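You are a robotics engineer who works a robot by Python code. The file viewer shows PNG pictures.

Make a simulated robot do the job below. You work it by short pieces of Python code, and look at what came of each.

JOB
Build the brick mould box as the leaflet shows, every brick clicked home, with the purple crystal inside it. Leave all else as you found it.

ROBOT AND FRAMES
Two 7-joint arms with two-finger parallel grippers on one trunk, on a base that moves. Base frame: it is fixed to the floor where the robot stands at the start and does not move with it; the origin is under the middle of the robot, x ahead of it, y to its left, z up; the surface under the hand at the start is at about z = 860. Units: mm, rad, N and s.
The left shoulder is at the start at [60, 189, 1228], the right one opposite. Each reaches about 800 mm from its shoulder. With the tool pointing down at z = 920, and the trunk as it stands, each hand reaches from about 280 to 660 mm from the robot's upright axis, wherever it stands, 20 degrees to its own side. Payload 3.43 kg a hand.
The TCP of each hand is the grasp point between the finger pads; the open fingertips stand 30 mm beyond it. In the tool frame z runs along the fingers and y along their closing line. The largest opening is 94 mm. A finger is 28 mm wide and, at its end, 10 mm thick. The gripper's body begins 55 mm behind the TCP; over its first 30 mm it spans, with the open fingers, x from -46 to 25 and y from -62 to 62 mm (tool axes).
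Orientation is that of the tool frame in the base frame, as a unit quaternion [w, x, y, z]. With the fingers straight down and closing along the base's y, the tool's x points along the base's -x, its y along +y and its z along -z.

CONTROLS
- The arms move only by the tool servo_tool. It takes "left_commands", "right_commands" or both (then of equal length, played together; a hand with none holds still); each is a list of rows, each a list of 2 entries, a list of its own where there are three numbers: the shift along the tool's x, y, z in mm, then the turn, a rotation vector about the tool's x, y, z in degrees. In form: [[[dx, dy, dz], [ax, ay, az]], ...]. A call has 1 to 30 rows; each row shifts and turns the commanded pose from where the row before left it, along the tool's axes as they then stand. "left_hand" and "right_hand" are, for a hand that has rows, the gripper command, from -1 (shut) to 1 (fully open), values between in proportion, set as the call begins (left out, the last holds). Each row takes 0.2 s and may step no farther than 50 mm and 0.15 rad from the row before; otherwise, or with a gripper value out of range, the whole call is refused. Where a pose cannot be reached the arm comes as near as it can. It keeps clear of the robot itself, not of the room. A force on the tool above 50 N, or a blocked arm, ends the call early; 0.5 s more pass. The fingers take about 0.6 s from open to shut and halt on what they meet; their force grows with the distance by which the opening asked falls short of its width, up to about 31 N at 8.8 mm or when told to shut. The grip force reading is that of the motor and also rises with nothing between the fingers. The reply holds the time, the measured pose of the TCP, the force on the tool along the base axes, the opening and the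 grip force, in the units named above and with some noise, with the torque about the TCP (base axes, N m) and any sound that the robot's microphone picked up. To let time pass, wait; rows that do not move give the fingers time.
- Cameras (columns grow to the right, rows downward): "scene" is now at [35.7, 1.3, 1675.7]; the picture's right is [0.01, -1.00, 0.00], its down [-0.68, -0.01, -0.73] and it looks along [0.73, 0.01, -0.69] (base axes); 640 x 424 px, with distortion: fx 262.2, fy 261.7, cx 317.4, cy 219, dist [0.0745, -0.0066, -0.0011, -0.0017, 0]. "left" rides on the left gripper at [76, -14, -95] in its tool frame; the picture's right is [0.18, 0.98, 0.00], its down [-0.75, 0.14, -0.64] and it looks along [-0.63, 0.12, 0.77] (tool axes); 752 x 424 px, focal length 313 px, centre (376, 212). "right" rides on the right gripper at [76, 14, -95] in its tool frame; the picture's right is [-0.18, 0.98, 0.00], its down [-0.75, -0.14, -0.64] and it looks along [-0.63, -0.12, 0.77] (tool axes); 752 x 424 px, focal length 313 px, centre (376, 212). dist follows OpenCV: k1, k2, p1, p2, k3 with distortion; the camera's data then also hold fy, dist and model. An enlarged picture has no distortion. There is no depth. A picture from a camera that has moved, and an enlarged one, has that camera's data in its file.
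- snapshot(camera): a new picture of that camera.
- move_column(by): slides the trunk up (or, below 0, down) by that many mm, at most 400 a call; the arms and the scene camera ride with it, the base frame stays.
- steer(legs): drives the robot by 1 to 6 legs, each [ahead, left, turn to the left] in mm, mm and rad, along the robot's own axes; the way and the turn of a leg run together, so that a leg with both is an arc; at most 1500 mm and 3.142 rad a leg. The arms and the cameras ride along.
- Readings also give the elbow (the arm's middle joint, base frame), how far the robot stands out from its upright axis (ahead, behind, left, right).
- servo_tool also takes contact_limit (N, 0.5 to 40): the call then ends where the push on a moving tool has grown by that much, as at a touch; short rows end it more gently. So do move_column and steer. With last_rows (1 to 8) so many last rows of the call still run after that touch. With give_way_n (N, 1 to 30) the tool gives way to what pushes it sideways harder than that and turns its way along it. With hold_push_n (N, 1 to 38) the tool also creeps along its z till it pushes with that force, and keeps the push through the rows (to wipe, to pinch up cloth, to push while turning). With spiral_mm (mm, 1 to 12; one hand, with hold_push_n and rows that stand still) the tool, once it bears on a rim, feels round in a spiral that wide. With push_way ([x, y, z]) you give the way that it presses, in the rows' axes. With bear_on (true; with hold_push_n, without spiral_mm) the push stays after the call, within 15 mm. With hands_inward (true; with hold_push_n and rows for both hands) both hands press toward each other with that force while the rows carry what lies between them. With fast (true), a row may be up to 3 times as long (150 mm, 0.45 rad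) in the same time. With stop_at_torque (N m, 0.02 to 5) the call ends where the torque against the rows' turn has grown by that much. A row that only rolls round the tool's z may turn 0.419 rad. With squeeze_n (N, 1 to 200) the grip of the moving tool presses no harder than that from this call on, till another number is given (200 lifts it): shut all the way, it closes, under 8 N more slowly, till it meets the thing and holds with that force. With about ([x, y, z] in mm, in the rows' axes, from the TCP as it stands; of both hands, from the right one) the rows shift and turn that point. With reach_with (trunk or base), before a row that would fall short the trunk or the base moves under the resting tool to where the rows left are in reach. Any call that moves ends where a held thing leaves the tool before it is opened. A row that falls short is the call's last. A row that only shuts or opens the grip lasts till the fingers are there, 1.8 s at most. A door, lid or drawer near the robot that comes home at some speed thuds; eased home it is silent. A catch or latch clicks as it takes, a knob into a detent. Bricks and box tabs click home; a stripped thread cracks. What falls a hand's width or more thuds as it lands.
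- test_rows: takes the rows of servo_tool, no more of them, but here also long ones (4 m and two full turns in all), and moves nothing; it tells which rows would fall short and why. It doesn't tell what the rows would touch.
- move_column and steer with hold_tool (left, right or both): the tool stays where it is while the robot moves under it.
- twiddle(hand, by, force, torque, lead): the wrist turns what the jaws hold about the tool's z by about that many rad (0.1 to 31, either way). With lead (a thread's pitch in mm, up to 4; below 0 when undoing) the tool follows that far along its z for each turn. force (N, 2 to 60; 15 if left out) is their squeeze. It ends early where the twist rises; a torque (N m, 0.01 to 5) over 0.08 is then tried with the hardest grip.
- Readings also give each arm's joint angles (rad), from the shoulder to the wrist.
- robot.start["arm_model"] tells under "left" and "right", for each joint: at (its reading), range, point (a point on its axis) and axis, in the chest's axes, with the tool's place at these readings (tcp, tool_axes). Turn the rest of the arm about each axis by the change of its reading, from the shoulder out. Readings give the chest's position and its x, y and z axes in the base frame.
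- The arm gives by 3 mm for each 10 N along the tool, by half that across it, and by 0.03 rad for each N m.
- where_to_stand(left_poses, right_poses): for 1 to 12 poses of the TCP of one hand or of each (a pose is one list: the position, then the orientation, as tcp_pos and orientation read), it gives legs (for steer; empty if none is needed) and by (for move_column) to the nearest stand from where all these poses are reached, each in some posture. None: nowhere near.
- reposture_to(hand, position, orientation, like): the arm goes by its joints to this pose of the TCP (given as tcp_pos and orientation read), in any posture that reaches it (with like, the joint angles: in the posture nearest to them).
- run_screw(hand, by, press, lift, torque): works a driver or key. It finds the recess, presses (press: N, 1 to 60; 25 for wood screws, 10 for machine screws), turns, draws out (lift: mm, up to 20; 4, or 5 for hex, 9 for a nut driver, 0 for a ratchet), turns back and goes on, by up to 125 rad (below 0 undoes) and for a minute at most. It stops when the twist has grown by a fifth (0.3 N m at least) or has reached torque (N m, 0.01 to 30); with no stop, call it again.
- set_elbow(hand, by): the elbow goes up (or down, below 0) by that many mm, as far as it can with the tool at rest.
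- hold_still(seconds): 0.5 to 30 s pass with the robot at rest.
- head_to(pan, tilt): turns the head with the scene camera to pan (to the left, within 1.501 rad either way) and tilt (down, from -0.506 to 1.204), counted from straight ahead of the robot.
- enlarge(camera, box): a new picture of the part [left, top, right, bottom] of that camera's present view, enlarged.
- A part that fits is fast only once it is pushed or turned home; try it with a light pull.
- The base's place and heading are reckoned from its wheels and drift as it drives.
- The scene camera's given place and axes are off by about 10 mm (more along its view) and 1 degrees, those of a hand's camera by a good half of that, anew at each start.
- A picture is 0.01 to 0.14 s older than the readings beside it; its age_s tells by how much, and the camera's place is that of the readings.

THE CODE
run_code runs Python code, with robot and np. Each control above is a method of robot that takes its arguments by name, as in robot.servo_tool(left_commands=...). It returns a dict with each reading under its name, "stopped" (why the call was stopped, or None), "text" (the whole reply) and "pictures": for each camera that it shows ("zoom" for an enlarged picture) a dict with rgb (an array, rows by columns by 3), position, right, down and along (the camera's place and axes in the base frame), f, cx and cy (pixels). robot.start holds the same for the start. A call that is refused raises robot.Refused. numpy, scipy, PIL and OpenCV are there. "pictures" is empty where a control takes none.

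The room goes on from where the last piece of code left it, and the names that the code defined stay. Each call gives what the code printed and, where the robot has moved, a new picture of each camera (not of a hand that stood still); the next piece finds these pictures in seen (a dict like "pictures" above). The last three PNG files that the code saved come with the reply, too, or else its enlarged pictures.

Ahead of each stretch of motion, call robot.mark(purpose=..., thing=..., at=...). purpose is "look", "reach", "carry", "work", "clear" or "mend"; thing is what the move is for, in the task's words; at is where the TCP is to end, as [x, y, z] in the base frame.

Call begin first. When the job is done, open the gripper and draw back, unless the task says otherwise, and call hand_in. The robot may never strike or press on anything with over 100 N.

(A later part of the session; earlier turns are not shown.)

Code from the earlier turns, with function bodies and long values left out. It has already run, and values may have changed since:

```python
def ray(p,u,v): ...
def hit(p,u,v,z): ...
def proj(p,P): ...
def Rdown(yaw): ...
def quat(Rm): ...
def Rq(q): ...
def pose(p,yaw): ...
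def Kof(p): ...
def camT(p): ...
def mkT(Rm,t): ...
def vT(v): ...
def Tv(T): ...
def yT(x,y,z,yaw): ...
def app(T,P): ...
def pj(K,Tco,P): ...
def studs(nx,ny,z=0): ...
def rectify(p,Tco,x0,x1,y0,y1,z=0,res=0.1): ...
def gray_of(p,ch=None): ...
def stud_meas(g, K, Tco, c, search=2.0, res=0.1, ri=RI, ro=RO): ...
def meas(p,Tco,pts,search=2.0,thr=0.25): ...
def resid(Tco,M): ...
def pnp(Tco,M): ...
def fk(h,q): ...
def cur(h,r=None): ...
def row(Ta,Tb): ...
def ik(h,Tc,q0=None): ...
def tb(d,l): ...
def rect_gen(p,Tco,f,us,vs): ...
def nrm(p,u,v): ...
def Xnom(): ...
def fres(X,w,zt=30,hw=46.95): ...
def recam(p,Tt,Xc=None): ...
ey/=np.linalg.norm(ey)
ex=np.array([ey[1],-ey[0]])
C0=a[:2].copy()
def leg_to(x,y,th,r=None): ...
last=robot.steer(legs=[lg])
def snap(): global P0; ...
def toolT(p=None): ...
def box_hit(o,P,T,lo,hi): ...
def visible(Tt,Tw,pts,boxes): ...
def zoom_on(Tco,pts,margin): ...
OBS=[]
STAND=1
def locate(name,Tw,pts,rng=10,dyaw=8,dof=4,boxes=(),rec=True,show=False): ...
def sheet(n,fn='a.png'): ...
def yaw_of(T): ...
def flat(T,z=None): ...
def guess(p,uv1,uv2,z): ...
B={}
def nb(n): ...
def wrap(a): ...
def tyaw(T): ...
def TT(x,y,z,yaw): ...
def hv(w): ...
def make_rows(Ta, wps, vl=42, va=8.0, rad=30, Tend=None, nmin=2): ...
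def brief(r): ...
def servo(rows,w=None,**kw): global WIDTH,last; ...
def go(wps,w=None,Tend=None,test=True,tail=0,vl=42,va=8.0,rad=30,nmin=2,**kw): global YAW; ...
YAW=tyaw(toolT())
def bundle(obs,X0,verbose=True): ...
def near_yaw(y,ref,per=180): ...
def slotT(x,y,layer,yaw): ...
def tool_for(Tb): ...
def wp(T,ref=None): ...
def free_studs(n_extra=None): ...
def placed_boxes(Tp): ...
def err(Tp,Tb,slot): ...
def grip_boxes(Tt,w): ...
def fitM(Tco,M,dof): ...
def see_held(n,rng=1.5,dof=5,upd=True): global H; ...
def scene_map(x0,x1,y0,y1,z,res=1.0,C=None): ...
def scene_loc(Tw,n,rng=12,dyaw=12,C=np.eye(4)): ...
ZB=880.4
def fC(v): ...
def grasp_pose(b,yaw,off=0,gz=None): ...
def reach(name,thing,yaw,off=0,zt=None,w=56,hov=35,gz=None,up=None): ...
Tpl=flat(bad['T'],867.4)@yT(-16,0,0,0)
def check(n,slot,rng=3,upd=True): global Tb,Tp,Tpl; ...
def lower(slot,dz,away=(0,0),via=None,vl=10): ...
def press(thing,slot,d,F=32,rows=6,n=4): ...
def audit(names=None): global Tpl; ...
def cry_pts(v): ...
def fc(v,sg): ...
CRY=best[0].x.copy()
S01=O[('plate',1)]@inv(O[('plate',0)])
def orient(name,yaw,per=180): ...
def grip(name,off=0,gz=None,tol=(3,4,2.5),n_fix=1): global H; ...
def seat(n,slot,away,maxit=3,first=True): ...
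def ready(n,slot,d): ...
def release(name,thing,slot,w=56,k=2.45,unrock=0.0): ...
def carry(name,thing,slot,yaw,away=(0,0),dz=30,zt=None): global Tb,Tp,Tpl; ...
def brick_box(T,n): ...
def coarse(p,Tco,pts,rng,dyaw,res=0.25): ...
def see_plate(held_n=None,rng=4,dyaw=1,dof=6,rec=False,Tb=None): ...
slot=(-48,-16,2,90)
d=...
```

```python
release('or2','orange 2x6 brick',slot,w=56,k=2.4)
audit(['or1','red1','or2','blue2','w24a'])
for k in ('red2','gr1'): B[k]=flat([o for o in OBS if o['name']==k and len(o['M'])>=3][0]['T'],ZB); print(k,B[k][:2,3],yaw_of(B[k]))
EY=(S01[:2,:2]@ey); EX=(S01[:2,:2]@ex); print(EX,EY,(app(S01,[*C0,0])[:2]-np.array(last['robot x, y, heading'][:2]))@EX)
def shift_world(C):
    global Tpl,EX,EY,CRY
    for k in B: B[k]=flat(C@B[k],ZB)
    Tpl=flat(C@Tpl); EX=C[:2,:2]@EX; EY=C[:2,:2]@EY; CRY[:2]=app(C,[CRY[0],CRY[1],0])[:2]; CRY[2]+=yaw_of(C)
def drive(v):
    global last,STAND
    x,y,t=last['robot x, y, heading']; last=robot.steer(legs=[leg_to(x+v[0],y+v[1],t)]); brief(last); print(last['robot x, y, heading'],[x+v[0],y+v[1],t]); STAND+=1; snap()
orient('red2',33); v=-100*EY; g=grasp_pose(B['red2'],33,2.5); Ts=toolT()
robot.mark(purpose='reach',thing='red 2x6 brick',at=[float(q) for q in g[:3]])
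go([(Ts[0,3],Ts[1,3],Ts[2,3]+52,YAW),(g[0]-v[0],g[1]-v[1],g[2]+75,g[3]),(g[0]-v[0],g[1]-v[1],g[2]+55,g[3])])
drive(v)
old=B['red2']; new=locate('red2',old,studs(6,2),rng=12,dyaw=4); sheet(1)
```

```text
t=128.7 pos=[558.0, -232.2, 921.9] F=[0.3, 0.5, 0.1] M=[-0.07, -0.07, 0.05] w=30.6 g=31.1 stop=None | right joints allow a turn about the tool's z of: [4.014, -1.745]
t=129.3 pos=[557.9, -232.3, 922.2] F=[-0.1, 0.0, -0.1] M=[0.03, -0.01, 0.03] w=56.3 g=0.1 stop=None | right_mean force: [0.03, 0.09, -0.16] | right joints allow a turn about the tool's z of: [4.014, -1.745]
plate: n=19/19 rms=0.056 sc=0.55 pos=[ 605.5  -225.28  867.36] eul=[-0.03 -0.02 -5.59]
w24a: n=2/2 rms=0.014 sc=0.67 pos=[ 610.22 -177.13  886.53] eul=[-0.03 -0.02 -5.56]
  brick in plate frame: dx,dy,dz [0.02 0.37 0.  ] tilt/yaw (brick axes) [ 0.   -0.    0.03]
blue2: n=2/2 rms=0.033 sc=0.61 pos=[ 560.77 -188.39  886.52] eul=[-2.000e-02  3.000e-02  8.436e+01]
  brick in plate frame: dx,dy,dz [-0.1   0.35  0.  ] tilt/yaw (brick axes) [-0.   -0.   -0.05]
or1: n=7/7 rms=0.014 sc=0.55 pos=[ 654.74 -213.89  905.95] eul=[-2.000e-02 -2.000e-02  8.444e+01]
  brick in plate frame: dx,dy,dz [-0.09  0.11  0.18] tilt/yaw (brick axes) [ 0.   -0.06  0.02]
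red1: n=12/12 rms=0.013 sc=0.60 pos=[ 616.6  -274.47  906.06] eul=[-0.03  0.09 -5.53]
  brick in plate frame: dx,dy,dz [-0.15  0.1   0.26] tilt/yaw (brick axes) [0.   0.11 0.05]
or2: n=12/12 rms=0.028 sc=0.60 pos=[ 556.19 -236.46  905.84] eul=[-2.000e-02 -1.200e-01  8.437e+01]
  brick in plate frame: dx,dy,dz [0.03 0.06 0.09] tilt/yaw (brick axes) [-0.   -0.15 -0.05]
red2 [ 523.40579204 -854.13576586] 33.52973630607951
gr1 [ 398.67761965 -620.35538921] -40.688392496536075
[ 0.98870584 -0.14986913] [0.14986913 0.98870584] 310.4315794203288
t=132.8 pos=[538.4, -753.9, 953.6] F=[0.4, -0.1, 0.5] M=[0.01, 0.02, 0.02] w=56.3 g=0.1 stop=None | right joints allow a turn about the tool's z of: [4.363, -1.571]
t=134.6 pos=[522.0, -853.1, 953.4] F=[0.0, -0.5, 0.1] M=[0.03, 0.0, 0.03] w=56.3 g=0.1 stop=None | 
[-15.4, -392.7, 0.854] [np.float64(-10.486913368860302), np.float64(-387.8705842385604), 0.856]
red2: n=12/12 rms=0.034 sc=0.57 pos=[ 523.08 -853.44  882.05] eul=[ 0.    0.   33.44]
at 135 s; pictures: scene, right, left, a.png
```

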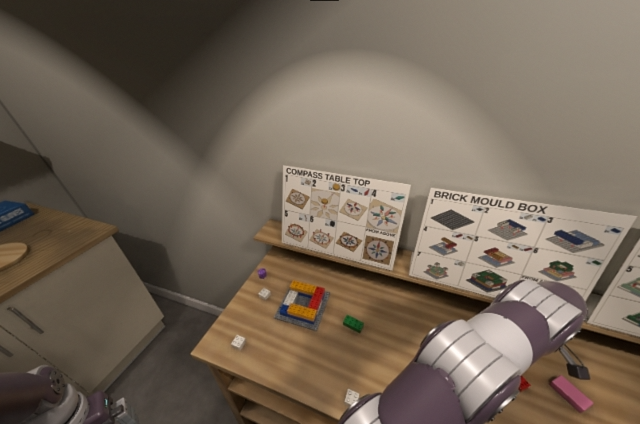

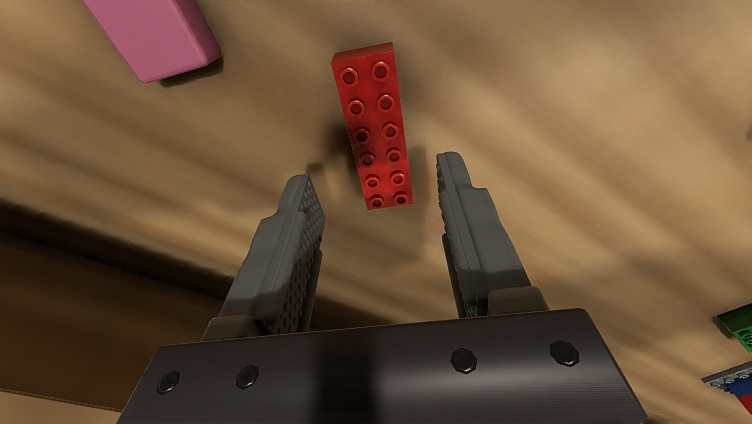

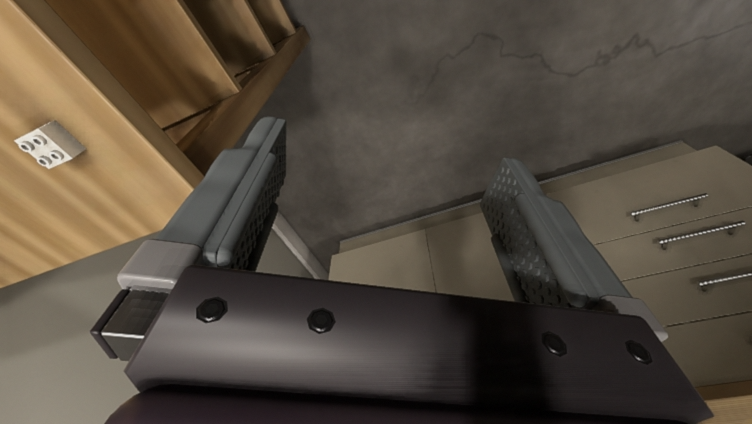

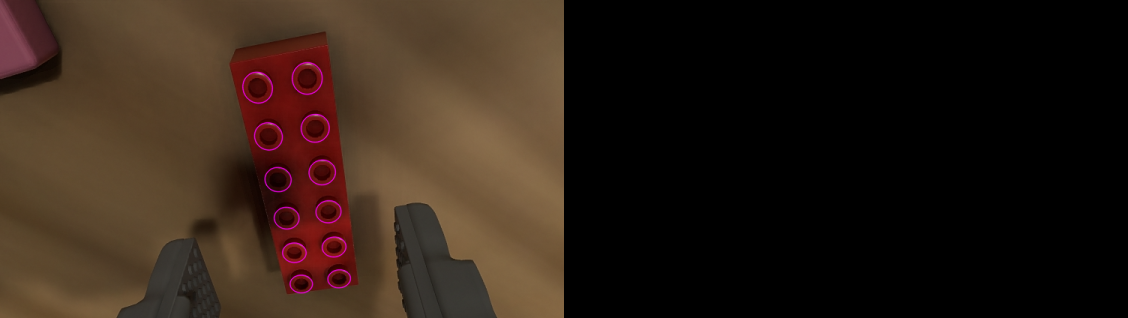

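```python
B['red2']=new
grip('red2',off=2.5,tol=(2.2,4,2.5))
slot=(-16,48,2,0)
carry('red2','red 2x6 brick',slot,-6,away=(-1.2,1.5)); sheet(2)
print(last['right_joint angles'],last['chest position'])
```

```text
t=136.0 pos=[524.6, -851.6, 897.3] F=[0.1, 0.9, -0.3] M=[-0.03, 0.01, 0.01] w=56.3 g=0.1 stop=None | right joints allow a turn about the tool's z of: [4.363, -1.571]
red2: n=12/12 rms=0.038 sc=0.57 pos=[ 521.44 -854.7   881.03] eul=[-0.   -0.   33.38]
  grasp error [ 1.16 -0.35 -0.71]
t=136.9 pos=[524.5, -851.5, 897.7] F=[0.6, 0.0, 0.3] M=[0.0, -0.01, 0.01] w=30.7 g=31.0 stop=None | right_mean force: [0.02, -0.22, 0.61] | right joints allow a turn about the tool's z of: [4.363, -1.571]
held: n=10/10 rms=0.039 sc=0.54 pos=[ 521.48 -853.35  881.25] eul=[ 0.1   0.19 33.5 ]
  in tool [ 3.69 -0.3  16.83] [0.   0.12 0.02]
t=141.4 pos=[596.4, -174.8, 952.9] F=[1.0, -0.3, -0.5] M=[0.01, 0.02, 0.02] w=30.7 g=31.3 stop=None | right joints allow a turn about the tool's z of: [2.269, -3.665]
held: n=10/10 rms=0.061 sc=0.63 pos=[ 592.21 -175.18  936.1 ] eul=[ 0.19 -0.32 -5.63]
  in tool [ 3.47 -0.34 17.06] [-0.    0.    0.08]
plate: n=38/38 rms=0.057 sc=0.61 pos=[ 606.63 -226.88  868.26] eul=[ 0.    0.   -5.83]
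  brick in plate frame: dx,dy,dz [-3.6   1.98 29.44] tilt/yaw (brick axes) [ 0.18 -0.33  0.2 ]
[0.248, 0.955, 0.422, 0.929, -0.002, 0.827, 0.703] [-9.6, -390.3, 1226.6]
at 141 s; pictures: scene, right, a.png
```

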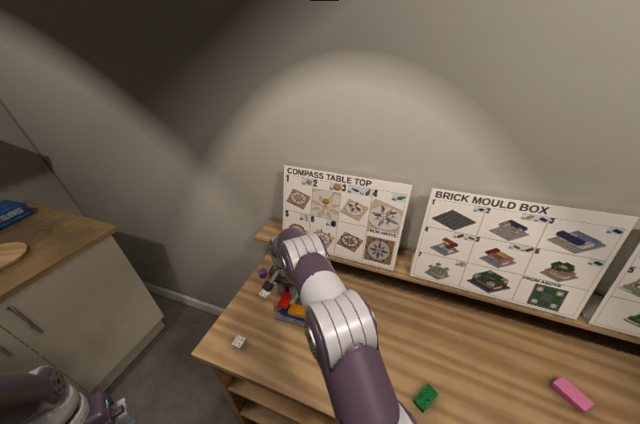

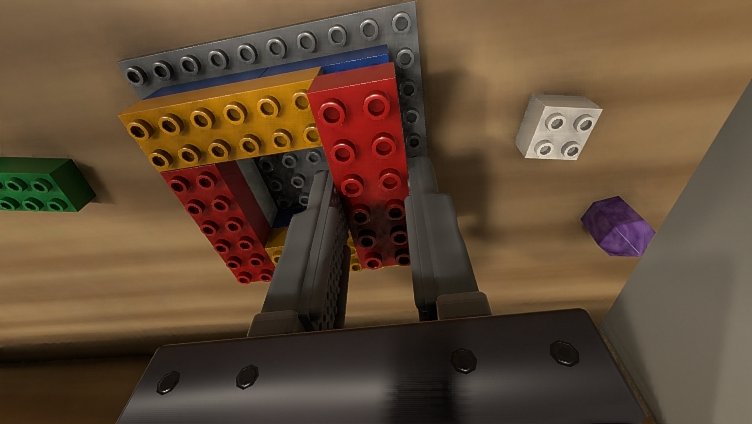

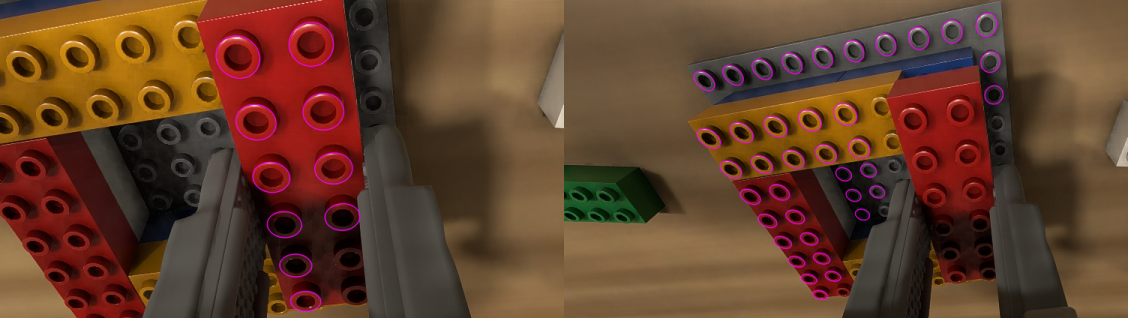

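```python
d=seat(6,slot,(-1.5,1.5),maxit=2)
if ready(6,slot,d): ok,d=press('red 2x6 brick',slot,[0,0],F=38,n=6)
sheet(2)
```

```text
t=142.7 pos=[601.6, -176.7, 928.7] F=[-0.2, 0.3, 0.2] M=[-0.02, -0.01, 0.03] w=30.7 g=31.0 stop=None | right joints allow a turn about the tool's z of: [2.269, -3.665]
held: n=10/10 rms=0.056 sc=0.62 pos=[ 596.91 -177.92  909.38] eul=[ 0.05 -0.22 -6.02]
  in tool [ 3.48 -0.37 17.04] [-0.    0.04  0.05]
plate: n=39/40 rms=0.058 sc=0.61 pos=[ 607.7  -227.45  866.6 ] eul=[-0.02 -0.01 -5.73]
  brick in plate frame: dx,dy,dz [0.32 0.2  4.4 ] tilt/yaw (brick axes) [ 0.06 -0.21 -0.29]
t=144.0 pos=[599.1, -175.3, 922.4] F=[-3.0, -4.2, 36.5] M=[-0.17, 0.21, -0.01] w=30.7 g=31.3 stop=None | right_mean force: [-1.64, -2.68, 22.01] | right joints allow a turn about the tool's z of: [2.269, -3.665] | heard: click
held: n=10/10 rms=0.053 sc=0.61 pos=[ 594.58 -175.05  905.97] eul=[ 0.22 -0.11 -5.91]
  in tool [ 3.39 -0.32 16.89] [-0.    0.38  0.14]
plate: n=40/41 rms=0.061 sc=0.61 pos=[ 605.5  -224.42  867.45] eul=[ 0.05  0.05 -5.9 ]
plate: n=41/41 rms=0.065 sc=0.60 pos=[ 605.48 -224.43  867.47] eul=[ 0.05  0.06 -5.91]
  brick in plate frame: dx,dy,dz [0.03 0.02 0.04] tilt/yaw (brick axes) [ 0.17 -0.16 -0.01]
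at 144 s; pictures: scene, right, left, a.png
```

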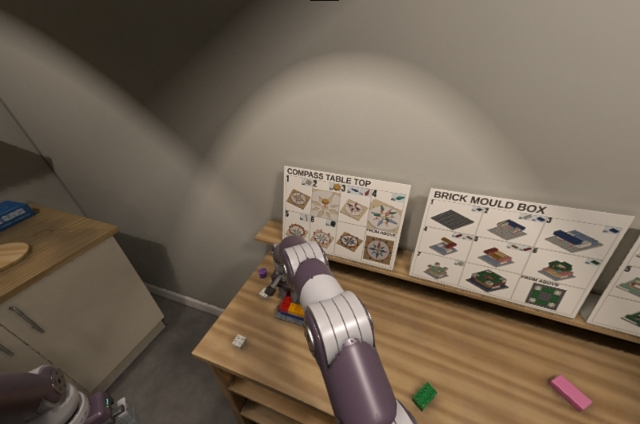

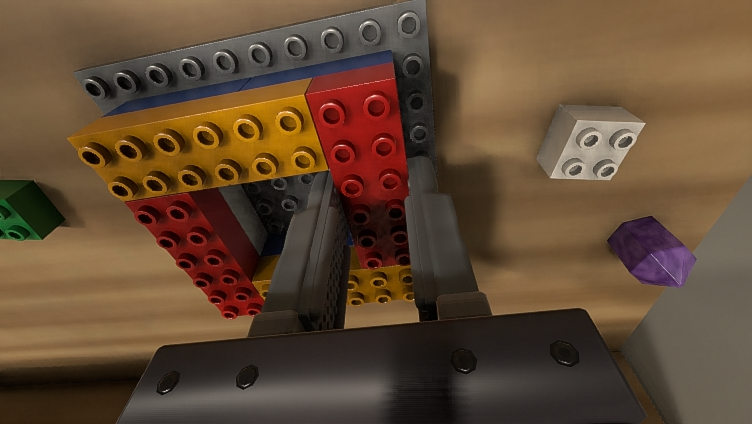

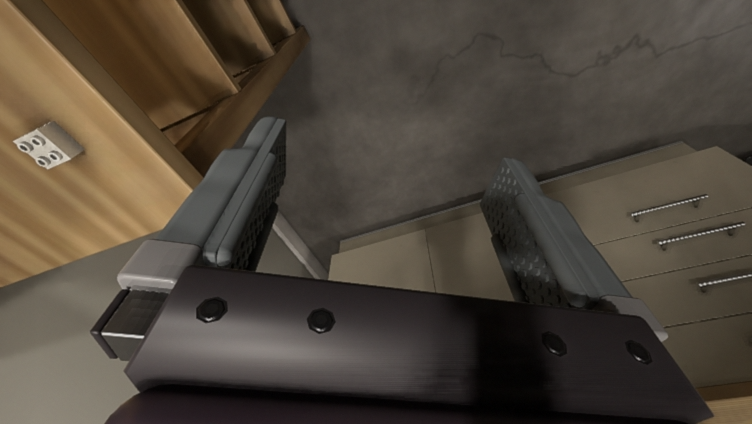

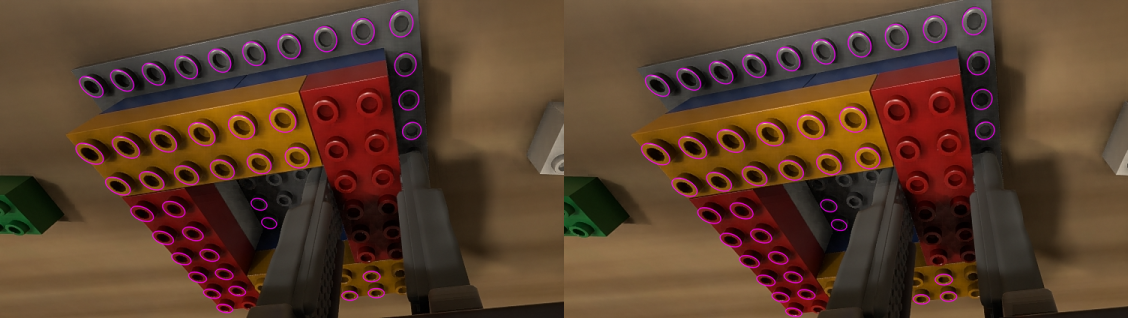

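```python
release('red2','red 2x6 brick',slot,w=56,k=2.2)
audit(['or1','red1','or2','red2'])
orient('gr1',-41)
reach('gr1','green 2x4 brick',-41)
for k in ('gr4','gr3','gr2'): locate(k,B[k],studs(4,2),rng=7,dyaw=3)
grip('gr1')
slot=(0,48,3,0)
carry('gr1','green 2x4 brick',slot,-6,dz=20,zt=985)
lower(slot,4.4)
d=seat(4,slot,(0,0),maxit=2,first=False)
if ready(4,slot,d): ok,d=press('green 2x4 brick',slot,[0,0],F=34)
sheet(2)
```

```text
t=144.7 pos=[602.0, -176.0, 923.5] F=[-0.9, 0.5, 5.3] M=[0.07, -0.26, -0.04] w=30.7 g=31.1 stop=None | right joints allow a turn about the tool's z of: [2.269, -3.665]
t=145.3 pos=[599.3, -176.6, 923.7] F=[-0.1, -0.6, -0.1] M=[0.0, 0.0, 0.02] w=56.4 g=0.0 stop=None | right joints allow a turn about the tool's z of: [2.269, -3.665]
plate: n=20/20 rms=0.049 sc=0.58 pos=[ 608.   -225.82  868.79] eul=[-0.09  0.1  -5.93]
or1: n=7/7 rms=0.027 sc=0.58 pos=[ 657.58 -214.81  907.14] eul=[1.000e-01 7.000e-02 8.402e+01]
  brick in plate frame: dx,dy,dz [0.11 0.02 0.06] tilt/yaw (brick axes) [ 0.   -0.01 -0.05]
red1: n=7/7 rms=0.010 sc=0.65 pos=[ 619.27 -275.1   907.24] eul=[-0.09  0.02 -5.91]
  brick in plate frame: dx,dy,dz [0.23 0.09 0.01] tilt/yaw (brick axes) [ 0.   -0.08  0.02]
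or2: n=12/12 rms=0.017 sc=0.67 pos=[ 558.8  -236.67  907.41] eul=[ 0.1   0.13 84.08]
  brick in plate frame: dx,dy,dz [0.11 0.06 0.12] tilt/yaw (brick axes) [0.   0.04 0.  ]
red2: n=12/12 rms=0.035 sc=0.63 pos=[ 597.19 -176.37  907.24] eul=[-0.09 -0.01 -5.94]
  brick in plate frame: dx,dy,dz [0.08 0.01 0.1 ] tilt/yaw (brick axes) [ 0.   -0.11 -0.01]
t=148.7 pos=[402.5, -622.4, 931.8] F=[1.0, -0.3, -0.2] M=[-0.05, -0.01, 0.02] w=56.4 g=0.0 stop=None | right joints allow a turn about the tool's z of: [5.585, -3.142]
gr1: n=8/8 rms=0.038 sc=0.62 pos=[ 398.62 -621.67  881.23] eul=[  0.     0.   -40.73]
gr4: n=8/8 rms=0.032 sc=0.67 pos=[ 297.3  -766.91  881.11] eul=[  0.     0.   -74.36]
gr3: n=4/4 rms=0.010 sc=0.66 pos=[ 348.62 -932.21  882.06] eul=[  0.     0.   -88.27]
gr2 not visible
t=149.7 pos=[399.1, -622.2, 897.1] F=[-0.6, 0.4, 0.0] M=[-0.03, -0.01, 0.0] w=56.4 g=0.0 stop=None | right joints allow a turn about the tool's z of: [2.793, -5.934]
gr1: n=8/8 rms=0.025 sc=0.64 pos=[ 398.3  -621.11  881.77] eul=[  0.     0.   -40.71]
  grasp error [ 0.71  0.45 -1.24]
t=150.3 pos=[399.0, -622.0, 897.4] F=[-0.9, 0.1, 0.0] M=[0.04, -0.02, -0.03] w=30.6 g=31.0 stop=None | right_mean force: [-0.01, -0.39, 0.01] | right joints allow a turn about the tool's z of: [2.793, -5.934]
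held: n=6/6 rms=0.037 sc=0.64 pos=[ 398.03 -621.88  881.61] eul=[-1.200e-01  2.000e-02 -4.073e+01]
  in tool [ 0.28 -0.26 16.45] [-0.    0.19  0.32]
t=153.8 pos=[611.3, -177.0, 964.5] F=[0.1, 0.7, -0.8] M=[0.0, 0.03, 0.0] w=30.6 g=30.9 stop=None | right joints allow a turn about the tool's z of: [2.269, -3.665]
held: n=6/6 rms=0.044 sc=0.66 pos=[ 610.49 -178.1   946.39] eul=[ 0.01  0.31 -6.01]
  in tool [ 0.08 -0.29 16.73] [-0.    0.02  0.41]
plate: n=46/46 rms=0.062 sc=0.62 pos=[ 608.35 -227.54  867.55] eul=[-0.08  0.14 -5.89]
  brick in plate frame: dx,dy,dz [-3.14  1.29 21.3 ] tilt/yaw (brick axes) [ 0.09  0.16 -0.12]
t=154.8 pos=[614.7, -178.7, 945.4] F=[-0.6, 0.8, 2.3] M=[-0.02, 0.08, -0.02] w=30.6 g=31.1 stop=None | right joints allow a turn about the tool's z of: [2.269, -3.665]
held: n=6/6 rms=0.043 sc=0.65 pos=[ 614.04 -180.48  930.58] eul=[ 0.12 -0.15 -5.44]
  in tool [ 0.14 -0.27 16.66] [-0.    0.05  0.38]
plate: n=46/46 rms=0.065 sc=0.61 pos=[ 608.19 -227.48  868.54] eul=[-0.07 -0.01 -5.83]
  brick in plate frame: dx,dy,dz [ 1.05 -0.72  4.49] tilt/yaw (brick axes) [ 0.19 -0.14  0.39]
t=155.6 pos=[614.8, -178.1, 945.6] F=[-0.8, 0.0, 1.9] M=[-0.05, -0.01, 0.0] w=30.6 g=30.6 stop=None | right joints allow a turn about the tool's z of: [2.269, -3.665]
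held: n=6/6 rms=0.042 sc=0.66 pos=[ 613.05 -178.42  929.19] eul=[ 0.06 -0.02 -6.02]
  in tool [ 0.12 -0.28 16.68] [-0.    0.04  0.36]
plate: n=47/47 rms=0.073 sc=0.60 pos=[ 607.83 -226.23  867.92] eul=[-0.1   0.08 -6.09]
  brick in plate frame: dx,dy,dz [ 0.03 -0.01  3.75] tilt/yaw (brick axes) [ 0.16 -0.1   0.07]
t=157.0 pos=[613.1, -177.0, 941.6] F=[-2.2, -6.1, 34.6] M=[-0.25, 0.24, 0.03] w=30.6 g=31.1 stop=None | right_mean force: [-1.68, -3.53, 22.51] | right joints allow a turn about the tool's z of: [2.269, -3.665] | heard: click
held: n=6/6 rms=0.042 sc=0.66 pos=[ 613.39 -177.72  925.71] eul=[ 0.08 -0.03 -6.01]
  in tool [ 0.14 -0.29 16.59] [-0.    0.21  0.37]
plate: n=46/46 rms=0.078 sc=0.61 pos=[ 608.19 -225.54  867.85] eul=[-0.02  0.15 -6.08]
  brick in plate frame: dx,dy,dz [-0.05  0.08  0.28] tilt/yaw (brick axes) [ 0.1  -0.18  0.07]
at 157 s; pictures: scene, right, a.png
```

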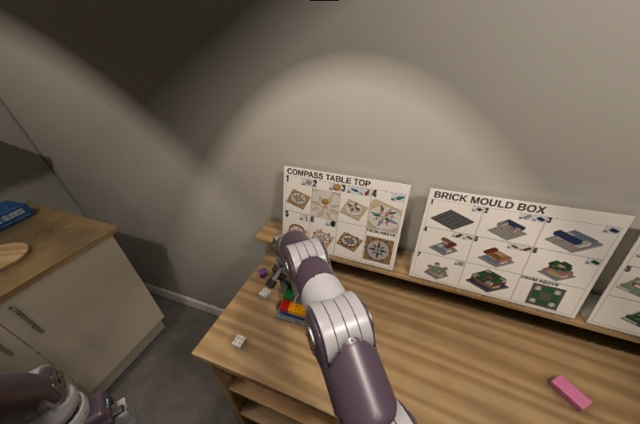

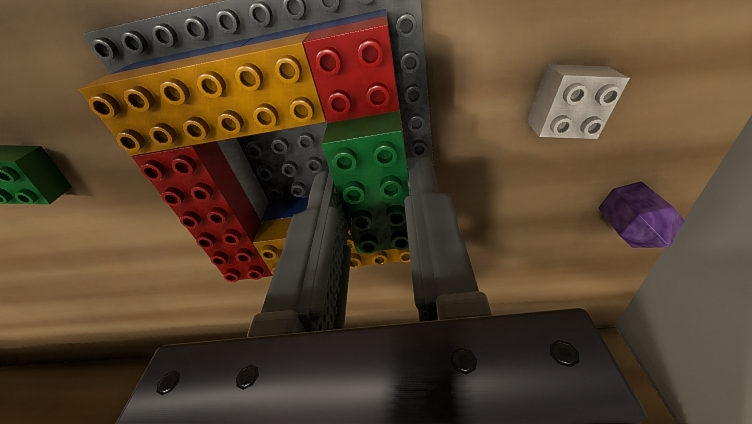

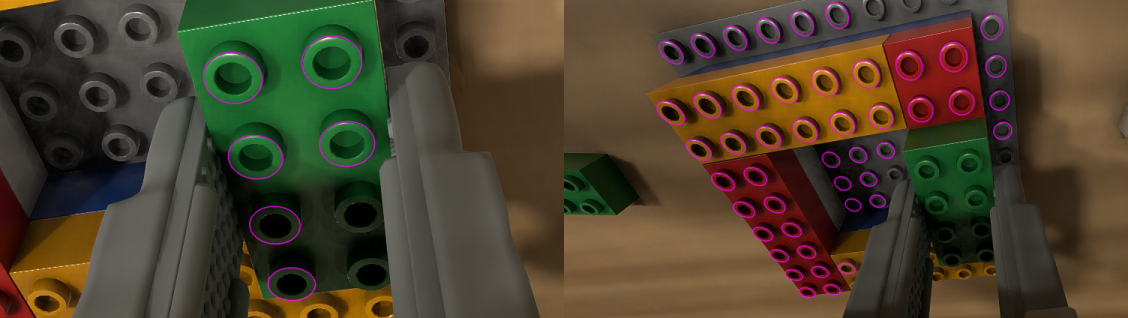

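```python
release('gr1','green 2x4 brick',slot,w=56,k=2.15)
orient('gr4',-74)
reach('gr4','green 2x4 brick',-74)
for k in ('gr3','w22d'):
    T=locate(k,B[k],studs(nb(k),2),rng=7,dyaw=3)
    if T is not None and len(locate.M)>=3: B[k]=flat(T,ZB)
grip('gr4')
slot=(0,-48,3,0)
carry('gr4','green 2x4 brick',slot,-6,dz=20,zt=988)
lower(slot,4.4)
d=seat(4,slot,(0,0),maxit=2,first=False)
ok=False
if ready(4,slot,d): ok,d=press('green 2x4 brick',slot,[0,0],F=35)
sheet(2)
```

```text
t=157.7 pos=[614.8, -177.3, 942.6] F=[0.3, 0.9, 2.7] M=[-0.04, -0.14, -0.06] w=30.6 g=30.7 stop=None | right joints allow a turn about the tool's z of: [2.269, -3.665]
t=158.4 pos=[614.6, -176.9, 942.8] F=[0.1, 0.4, 0.1] M=[-0.01, -0.02, -0.02] w=56.6 g=0.2 stop=None | right joints allow a turn about the tool's z of: [2.269, -3.665]
t=162.6 pos=[299.2, -764.0, 934.1] F=[0.1, 0.3, 0.2] M=[0.01, -0.01, 0.0] w=56.6 g=0.0 stop=None | right joints allow a turn about the tool's z of: [2.793, -3.142]
gr4: n=8/8 rms=0.039 sc=0.61 pos=[ 295.83 -768.18  880.9 ] eul=[  0.     0.   -74.42]
gr3 not visible
w22d not visible
t=163.7 pos=[296.0, -766.4, 896.3] F=[-1.0, 0.1, 0.2] M=[0.01, -0.02, 0.01] w=56.6 g=0.0 stop=None | right joints allow a turn about the tool's z of: [5.585, -3.142]
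gr4: n=8/8 rms=0.045 sc=0.61 pos=[ 294.27 -767.39  880.  ] eul=[ -0.    0.  -74.4]
  grasp error [ 0.17 -0.22 -2.75]
t=164.1 pos=[296.1, -766.2, 898.5] F=[-0.7, 0.6, -0.4] M=[0.0, 0.02, 0.02] w=56.6 g=0.1 stop=None | right joints allow a turn about the tool's z of: [5.585, -3.142]
gr4: n=8/8 rms=0.053 sc=0.62 pos=[ 296.   -766.54  882.2 ] eul=[ -0.     0.   -74.38]
  grasp error [ 0.66  0.34 -0.29]
t=164.9 pos=[296.3, -766.3, 899.8] F=[-0.1, 0.4, -0.3] M=[-0.02, -0.02, 0.02] w=30.4 g=31.5 stop=None | right_mean force: [0.33, 0.24, -0.12] | right joints allow a turn about the tool's z of: [5.585, -3.142]
held: n=6/6 rms=0.032 sc=0.63 pos=[ 295.96 -766.51  881.44] eul=[ 2.100e-01 -3.000e-02 -7.404e+01]
  in tool [ 0.58 -0.2  17.24] [0.   0.07 0.14]
t=169.1 pos=[603.8, -273.1, 966.0] F=[0.0, 0.7, -0.9] M=[0.03, 0.0, 0.0] w=30.4 g=31.2 stop=None | right joints allow a turn about the tool's z of: [2.443, -3.491]
held: n=6/6 rms=0.047 sc=0.65 pos=[ 602.13 -271.34  948.88] eul=[-0.25 -0.36 -6.11]
  in tool [ 0.48 -0.24 17.43] [-0.   -0.17  0.4 ]
plate: n=38/38 rms=0.063 sc=0.57 pos=[ 607.43 -225.09  868.53] eul=[ 0.02  0.01 -6.04]
  brick in plate frame: dx,dy,dz [-0.43  1.47 22.77] tilt/yaw (brick axes) [-0.27 -0.37 -0.07]
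t=170.1 pos=[604.6, -272.8, 945.9] F=[0.2, -0.2, 4.3] M=[-0.05, 0.01, 0.0] w=30.4 g=31.3 stop=None | right joints allow a turn about the tool's z of: [2.443, -3.491]
held: n=6/6 rms=0.050 sc=0.64 pos=[ 603.45 -274.19  929.41] eul=[ 0.16 -0.05 -6.04]
  in tool [ 0.45 -0.25 17.47] [ 0.   -0.19  0.39]
plate: n=38/38 rms=0.062 sc=0.58 pos=[ 608.2  -226.67  868.4 ] eul=[-0.02  0.06 -6.05]
  brick in plate frame: dx,dy,dz [0.22 0.22 3.39] tilt/yaw (brick axes) [ 0.18 -0.11  0.01]
t=171.5 pos=[604.0, -273.1, 942.8] F=[-2.2, -4.7, 34.9] M=[-0.19, 0.22, 0.07] w=30.4 g=31.5 stop=None | right_mean force: [-1.61, -3.01, 24.09] | right joints allow a turn about the tool's z of: [2.443, -3.491] | heard: click
held: n=6/6 rms=0.055 sc=0.64 pos=[ 603.4  -273.85  925.36] eul=[ 0.17 -0.25 -6.08]
  in tool [ 0.49 -0.26 17.32] [ 0.   -0.08  0.38]
plate: n=38/39 rms=0.064 sc=0.58 pos=[ 608.24 -226.34  867.81] eul=[ 0.04  0.16 -6.07]
  brick in plate frame: dx,dy,dz [ 0.05  0.29 -0.01] tilt/yaw (brick axes) [ 0.13 -0.42 -0.01]
at 172 s; pictures: scene, right, a.png
```

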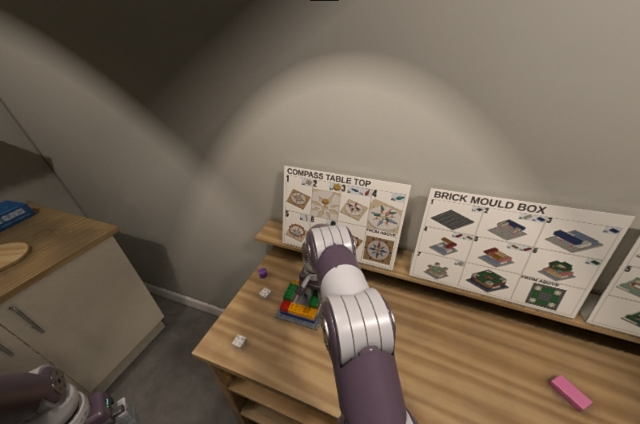

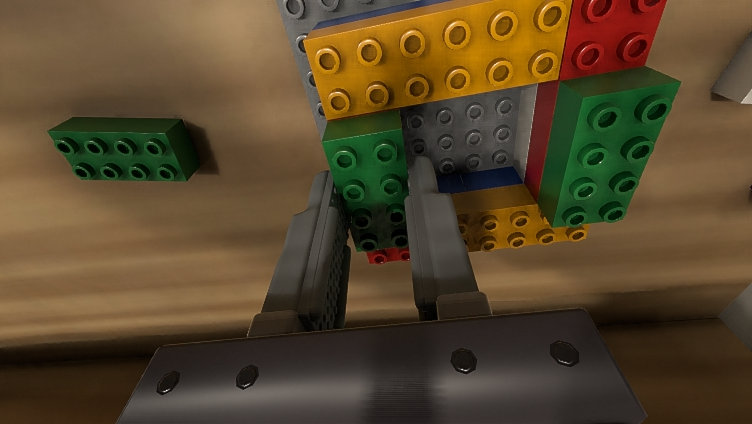

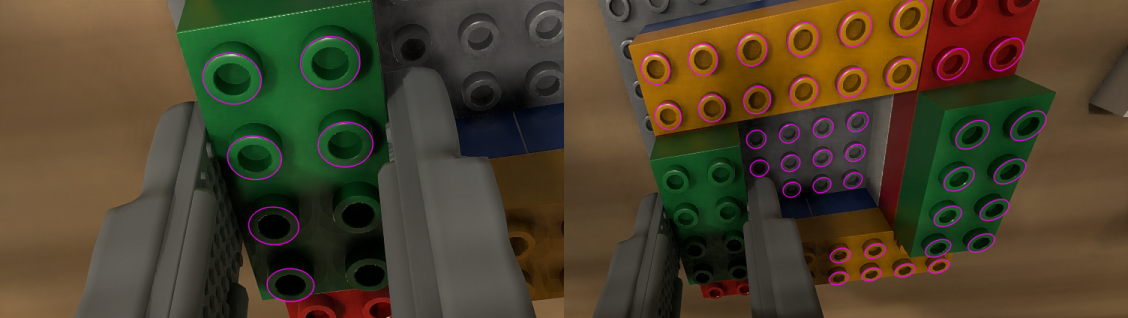

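```python
release('gr4','green 2x4 brick',slot,w=56,k=2.3)
audit(['gr1','gr4','or2','or1'])
orient('gr2',73)
reach('gr2','green 2x4 brick',73)
grip('gr2',tol=(3,4,3))
slot=(48,0,3,90)
carry('gr2','green 2x4 brick',slot,84,away=(1.5,0),dz=29,zt=988); sheet(2)
print(last['right_joint angles'],last['chest position'])
```

```text
t=172.2 pos=[605.8, -271.7, 942.3] F=[1.3, 0.3, 1.9] M=[-0.03, -0.15, -0.01] w=30.4 g=31.5 stop=None | right joints allow a turn about the tool's z of: [2.443, -3.491]
t=172.8 pos=[604.0, -273.0, 942.9] F=[0.6, 0.4, -0.5] M=[-0.06, -0.02, 0.04] w=56.4 g=0.0 stop=None | right joints allow a turn about the tool's z of: [2.443, -3.491]
plate: n=10/10 rms=0.019 sc=0.54 pos=[ 607.72 -225.44  868.56] eul=[ 0.02  0.05 -6.09]
or1: n=5/5 rms=0.020 sc=0.59 pos=[ 657.24 -214.6   907.05] eul=[ 5.000e-02 -7.000e-02  8.401e+01]
  brick in plate frame: dx,dy,dz [0.06 0.03 0.13] tilt/yaw (brick axes) [ 0.   -0.05  0.09]
or2: n=12/12 rms=0.020 sc=0.67 pos=[ 558.24 -236.22  907.03] eul=[5.000e-02 0.000e+00 8.382e+01]
  brick in plate frame: dx,dy,dz [-0.09  0.04  0.02] tilt/yaw (brick axes) [-0.    0.02 -0.1 ]
gr1: n=8/8 rms=0.020 sc=0.63 pos=[ 612.58 -177.92  926.65] eul=[ 0.02  0.23 -6.05]
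  brick in plate frame: dx,dy,dz [-0.26 -0.21  0.48] tilt/yaw (brick axes) [0.   0.18 0.04]
gr4: n=8/8 rms=0.026 sc=0.66 pos=[ 602.51 -272.94  926.46] eul=[ 0.02 -0.19 -6.14]
  brick in plate frame: dx,dy,dz [-0.2   0.23  0.31] tilt/yaw (brick axes) [-0.   -0.24 -0.05]
t=176.1 pos=[568.6, -413.2, 932.0] F=[-0.2, -0.4, 1.0] M=[0.04, 0.03, -0.03] w=56.4 g=0.0 stop=None | right joints allow a turn about the tool's z of: [4.014, -1.745]
gr2: n=8/8 rms=0.024 sc=0.62 pos=[ 566.14 -413.01  881.29] eul=[ 0.    0.   72.71]
t=177.1 pos=[567.8, -414.4, 899.6] F=[0.3, -0.6, -1.2] M=[0.0, -0.01, -0.03] w=56.4 g=0.1 stop=None | right joints allow a turn about the tool's z of: [4.014, -1.745]
gr2: n=8/8 rms=0.034 sc=0.60 pos=[ 566.33 -413.83  879.95] eul=[-0.    0.   72.63]
  grasp error [-0.42  1.09  2.2 ]
t=178.0 pos=[567.8, -413.2, 899.2] F=[0.1, 0.6, 0.3] M=[0.02, 0.0, 0.01] w=30.5 g=30.6 stop=None | right_mean force: [-0.38, 0.15, 0.43] | right joints allow a turn about the tool's z of: [4.014, -1.745]
held: n=6/6 rms=0.026 sc=0.61 pos=[ 566.59 -413.81  881.44] eul=[-3.000e-01 -7.000e-02  7.338e+01]
  in tool [-0.62 -0.19 18.69] [-0.    0.11  0.57]
t=180.1 pos=[658.5, -230.3, 970.1] F=[-0.9, -0.1, 0.2] M=[-0.04, 0.01, 0.02] w=30.5 g=30.7 stop=None | right joints allow a turn about the tool's z of: [4.014, -1.92]
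held: n=6/6 rms=0.036 sc=0.67 pos=[ 657.5  -231.08  952.02] eul=[ 0.09 -0.15 83.91]
  in tool [-0.87 -0.24 19.03] [ 0.   -0.1   0.57]
plate: n=32/33 rms=0.064 sc=0.58 pos=[ 607.02 -225.64  867.56] eul=[-0.25 -0.06 -6.1 ]
  brick in plate frame: dx,dy,dz [ 2.87 -0.42 26.8 ] tilt/yaw (brick axes) [ 0.15 -0.41  0.01]
[0.4, 1.068, 0.272, 0.846, 0.003, 0.951, -1.005] [-10.7, -390.2, 1227.4]
at 180 s; pictures: scene, right, left, a.png
```

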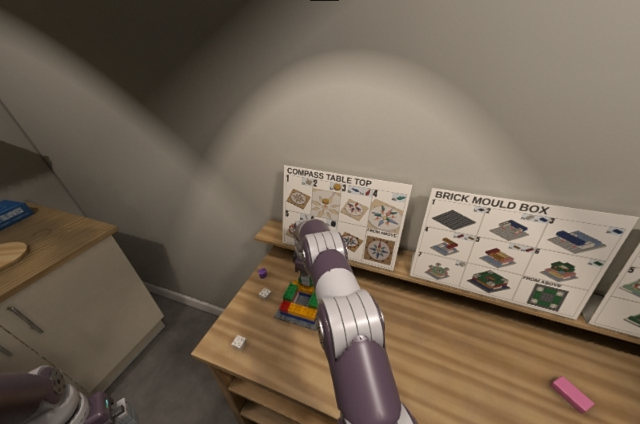

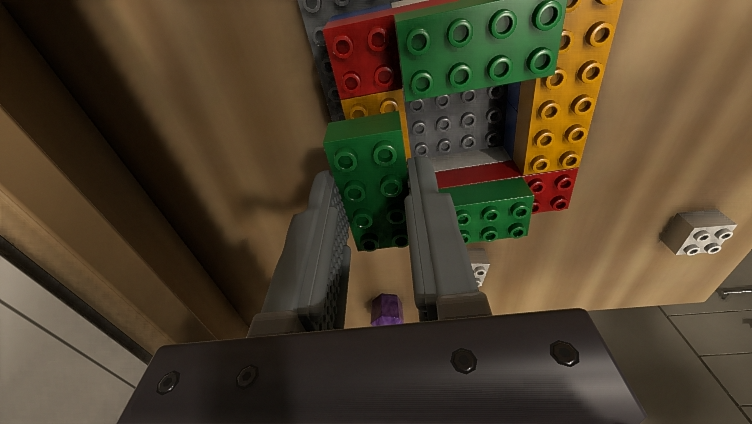

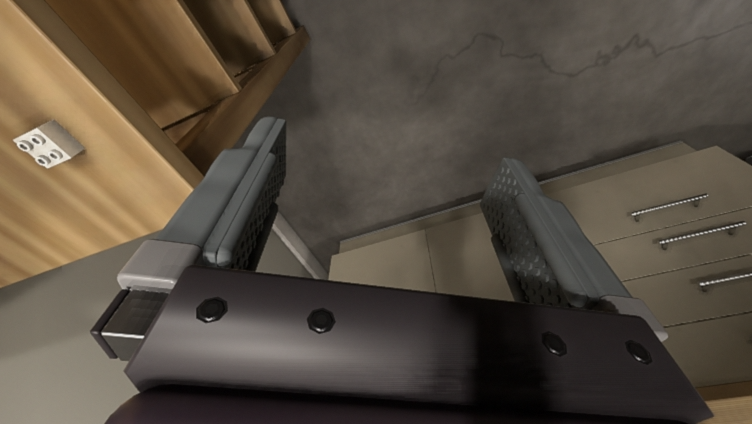

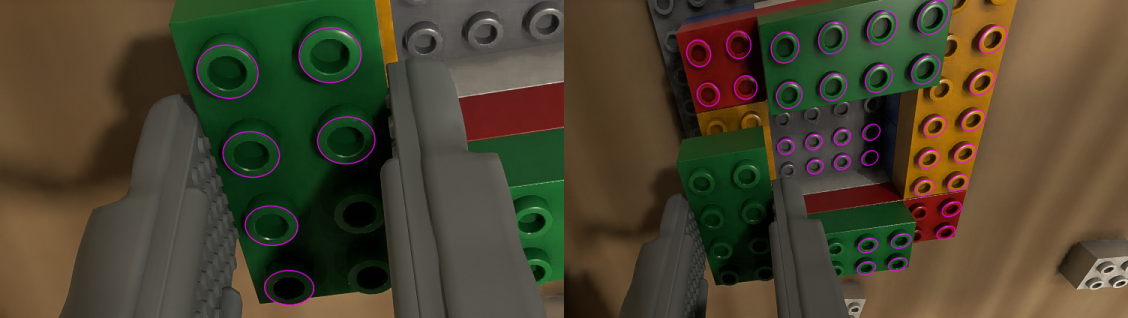

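```python
d=seat(4,slot,(1.5,0),maxit=2)
ok=False
if ready(4,slot,d): ok,d=press('green 2x4 brick',slot,[0,0],F=35)
sheet(2)
```

```text
t=181.2 pos=[656.7, -230.4, 949.6] F=[0.2, -0.1, 1.0] M=[0.01, 0.0, 0.0] w=30.5 g=30.8 stop=None | right joints allow a turn about the tool's z of: [4.014, -1.92]
held: n=6/6 rms=0.039 sc=0.67 pos=[ 655.7  -230.51  931.13] eul=[ 0.2  -0.14 83.85]
  in tool [-0.87 -0.26 19.02] [ 0.   -0.07  0.52]
plate: n=33/33 rms=0.079 sc=0.59 pos=[ 607.49 -225.59  867.84] eul=[-0.21  0.07 -6.07]
  brick in plate frame: dx,dy,dz [ 0.38 -0.03  5.75] tilt/yaw (brick axes) [ 0.13 -0.35 -0.07]
t=182.1 pos=[655.6, -230.5, 947.9] F=[1.0, -0.4, 2.7] M=[-0.02, -0.03, 0.02] w=30.5 g=31.1 stop=None | right joints allow a turn about the tool's z of: [4.014, -1.92]
held: n=6/6 rms=0.037 sc=0.67 pos=[ 655.4  -229.92  928.63] eul=[ 4.00e-02 -1.20e-01  8.38e+01]
  in tool [-0.87 -0.26 19.02] [ 0.   -0.07  0.53]
plate: n=33/33 rms=0.075 sc=0.59 pos=[ 607.69 -225.14  867.51] eul=[-0.32 -0.   -6.16]
  brick in plate frame: dx,dy,dz [-0.05  0.02  3.52] tilt/yaw (brick axes) [ 0.04 -0.44 -0.04]
t=183.5 pos=[655.7, -230.5, 944.9] F=[-1.4, -5.5, 34.9] M=[-0.17, 0.19, 0.04] w=30.5 g=31.3 stop=None | right_mean force: [-0.45, -3.3, 22.96] | right joints allow a turn about the tool's z of: [4.014, -1.92] | heard: click
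held: n=6/6 rms=0.032 sc=0.65 pos=[ 655.63 -229.53  924.39] eul=[-0.4  -0.34 83.82]
  in tool [-0.95 -0.31 19.05] [ 0.   -0.09  0.51]
plate: n=32/32 rms=0.073 sc=0.59 pos=[ 607.93 -224.7   866.99] eul=[-0.19  0.03 -6.14]
  brick in plate frame: dx,dy,dz [-0.1   0.11 -0.17] tilt/yaw (brick axes) [-0.43 -0.53 -0.04]
at 184 s; pictures: scene, right, left, a.png
```

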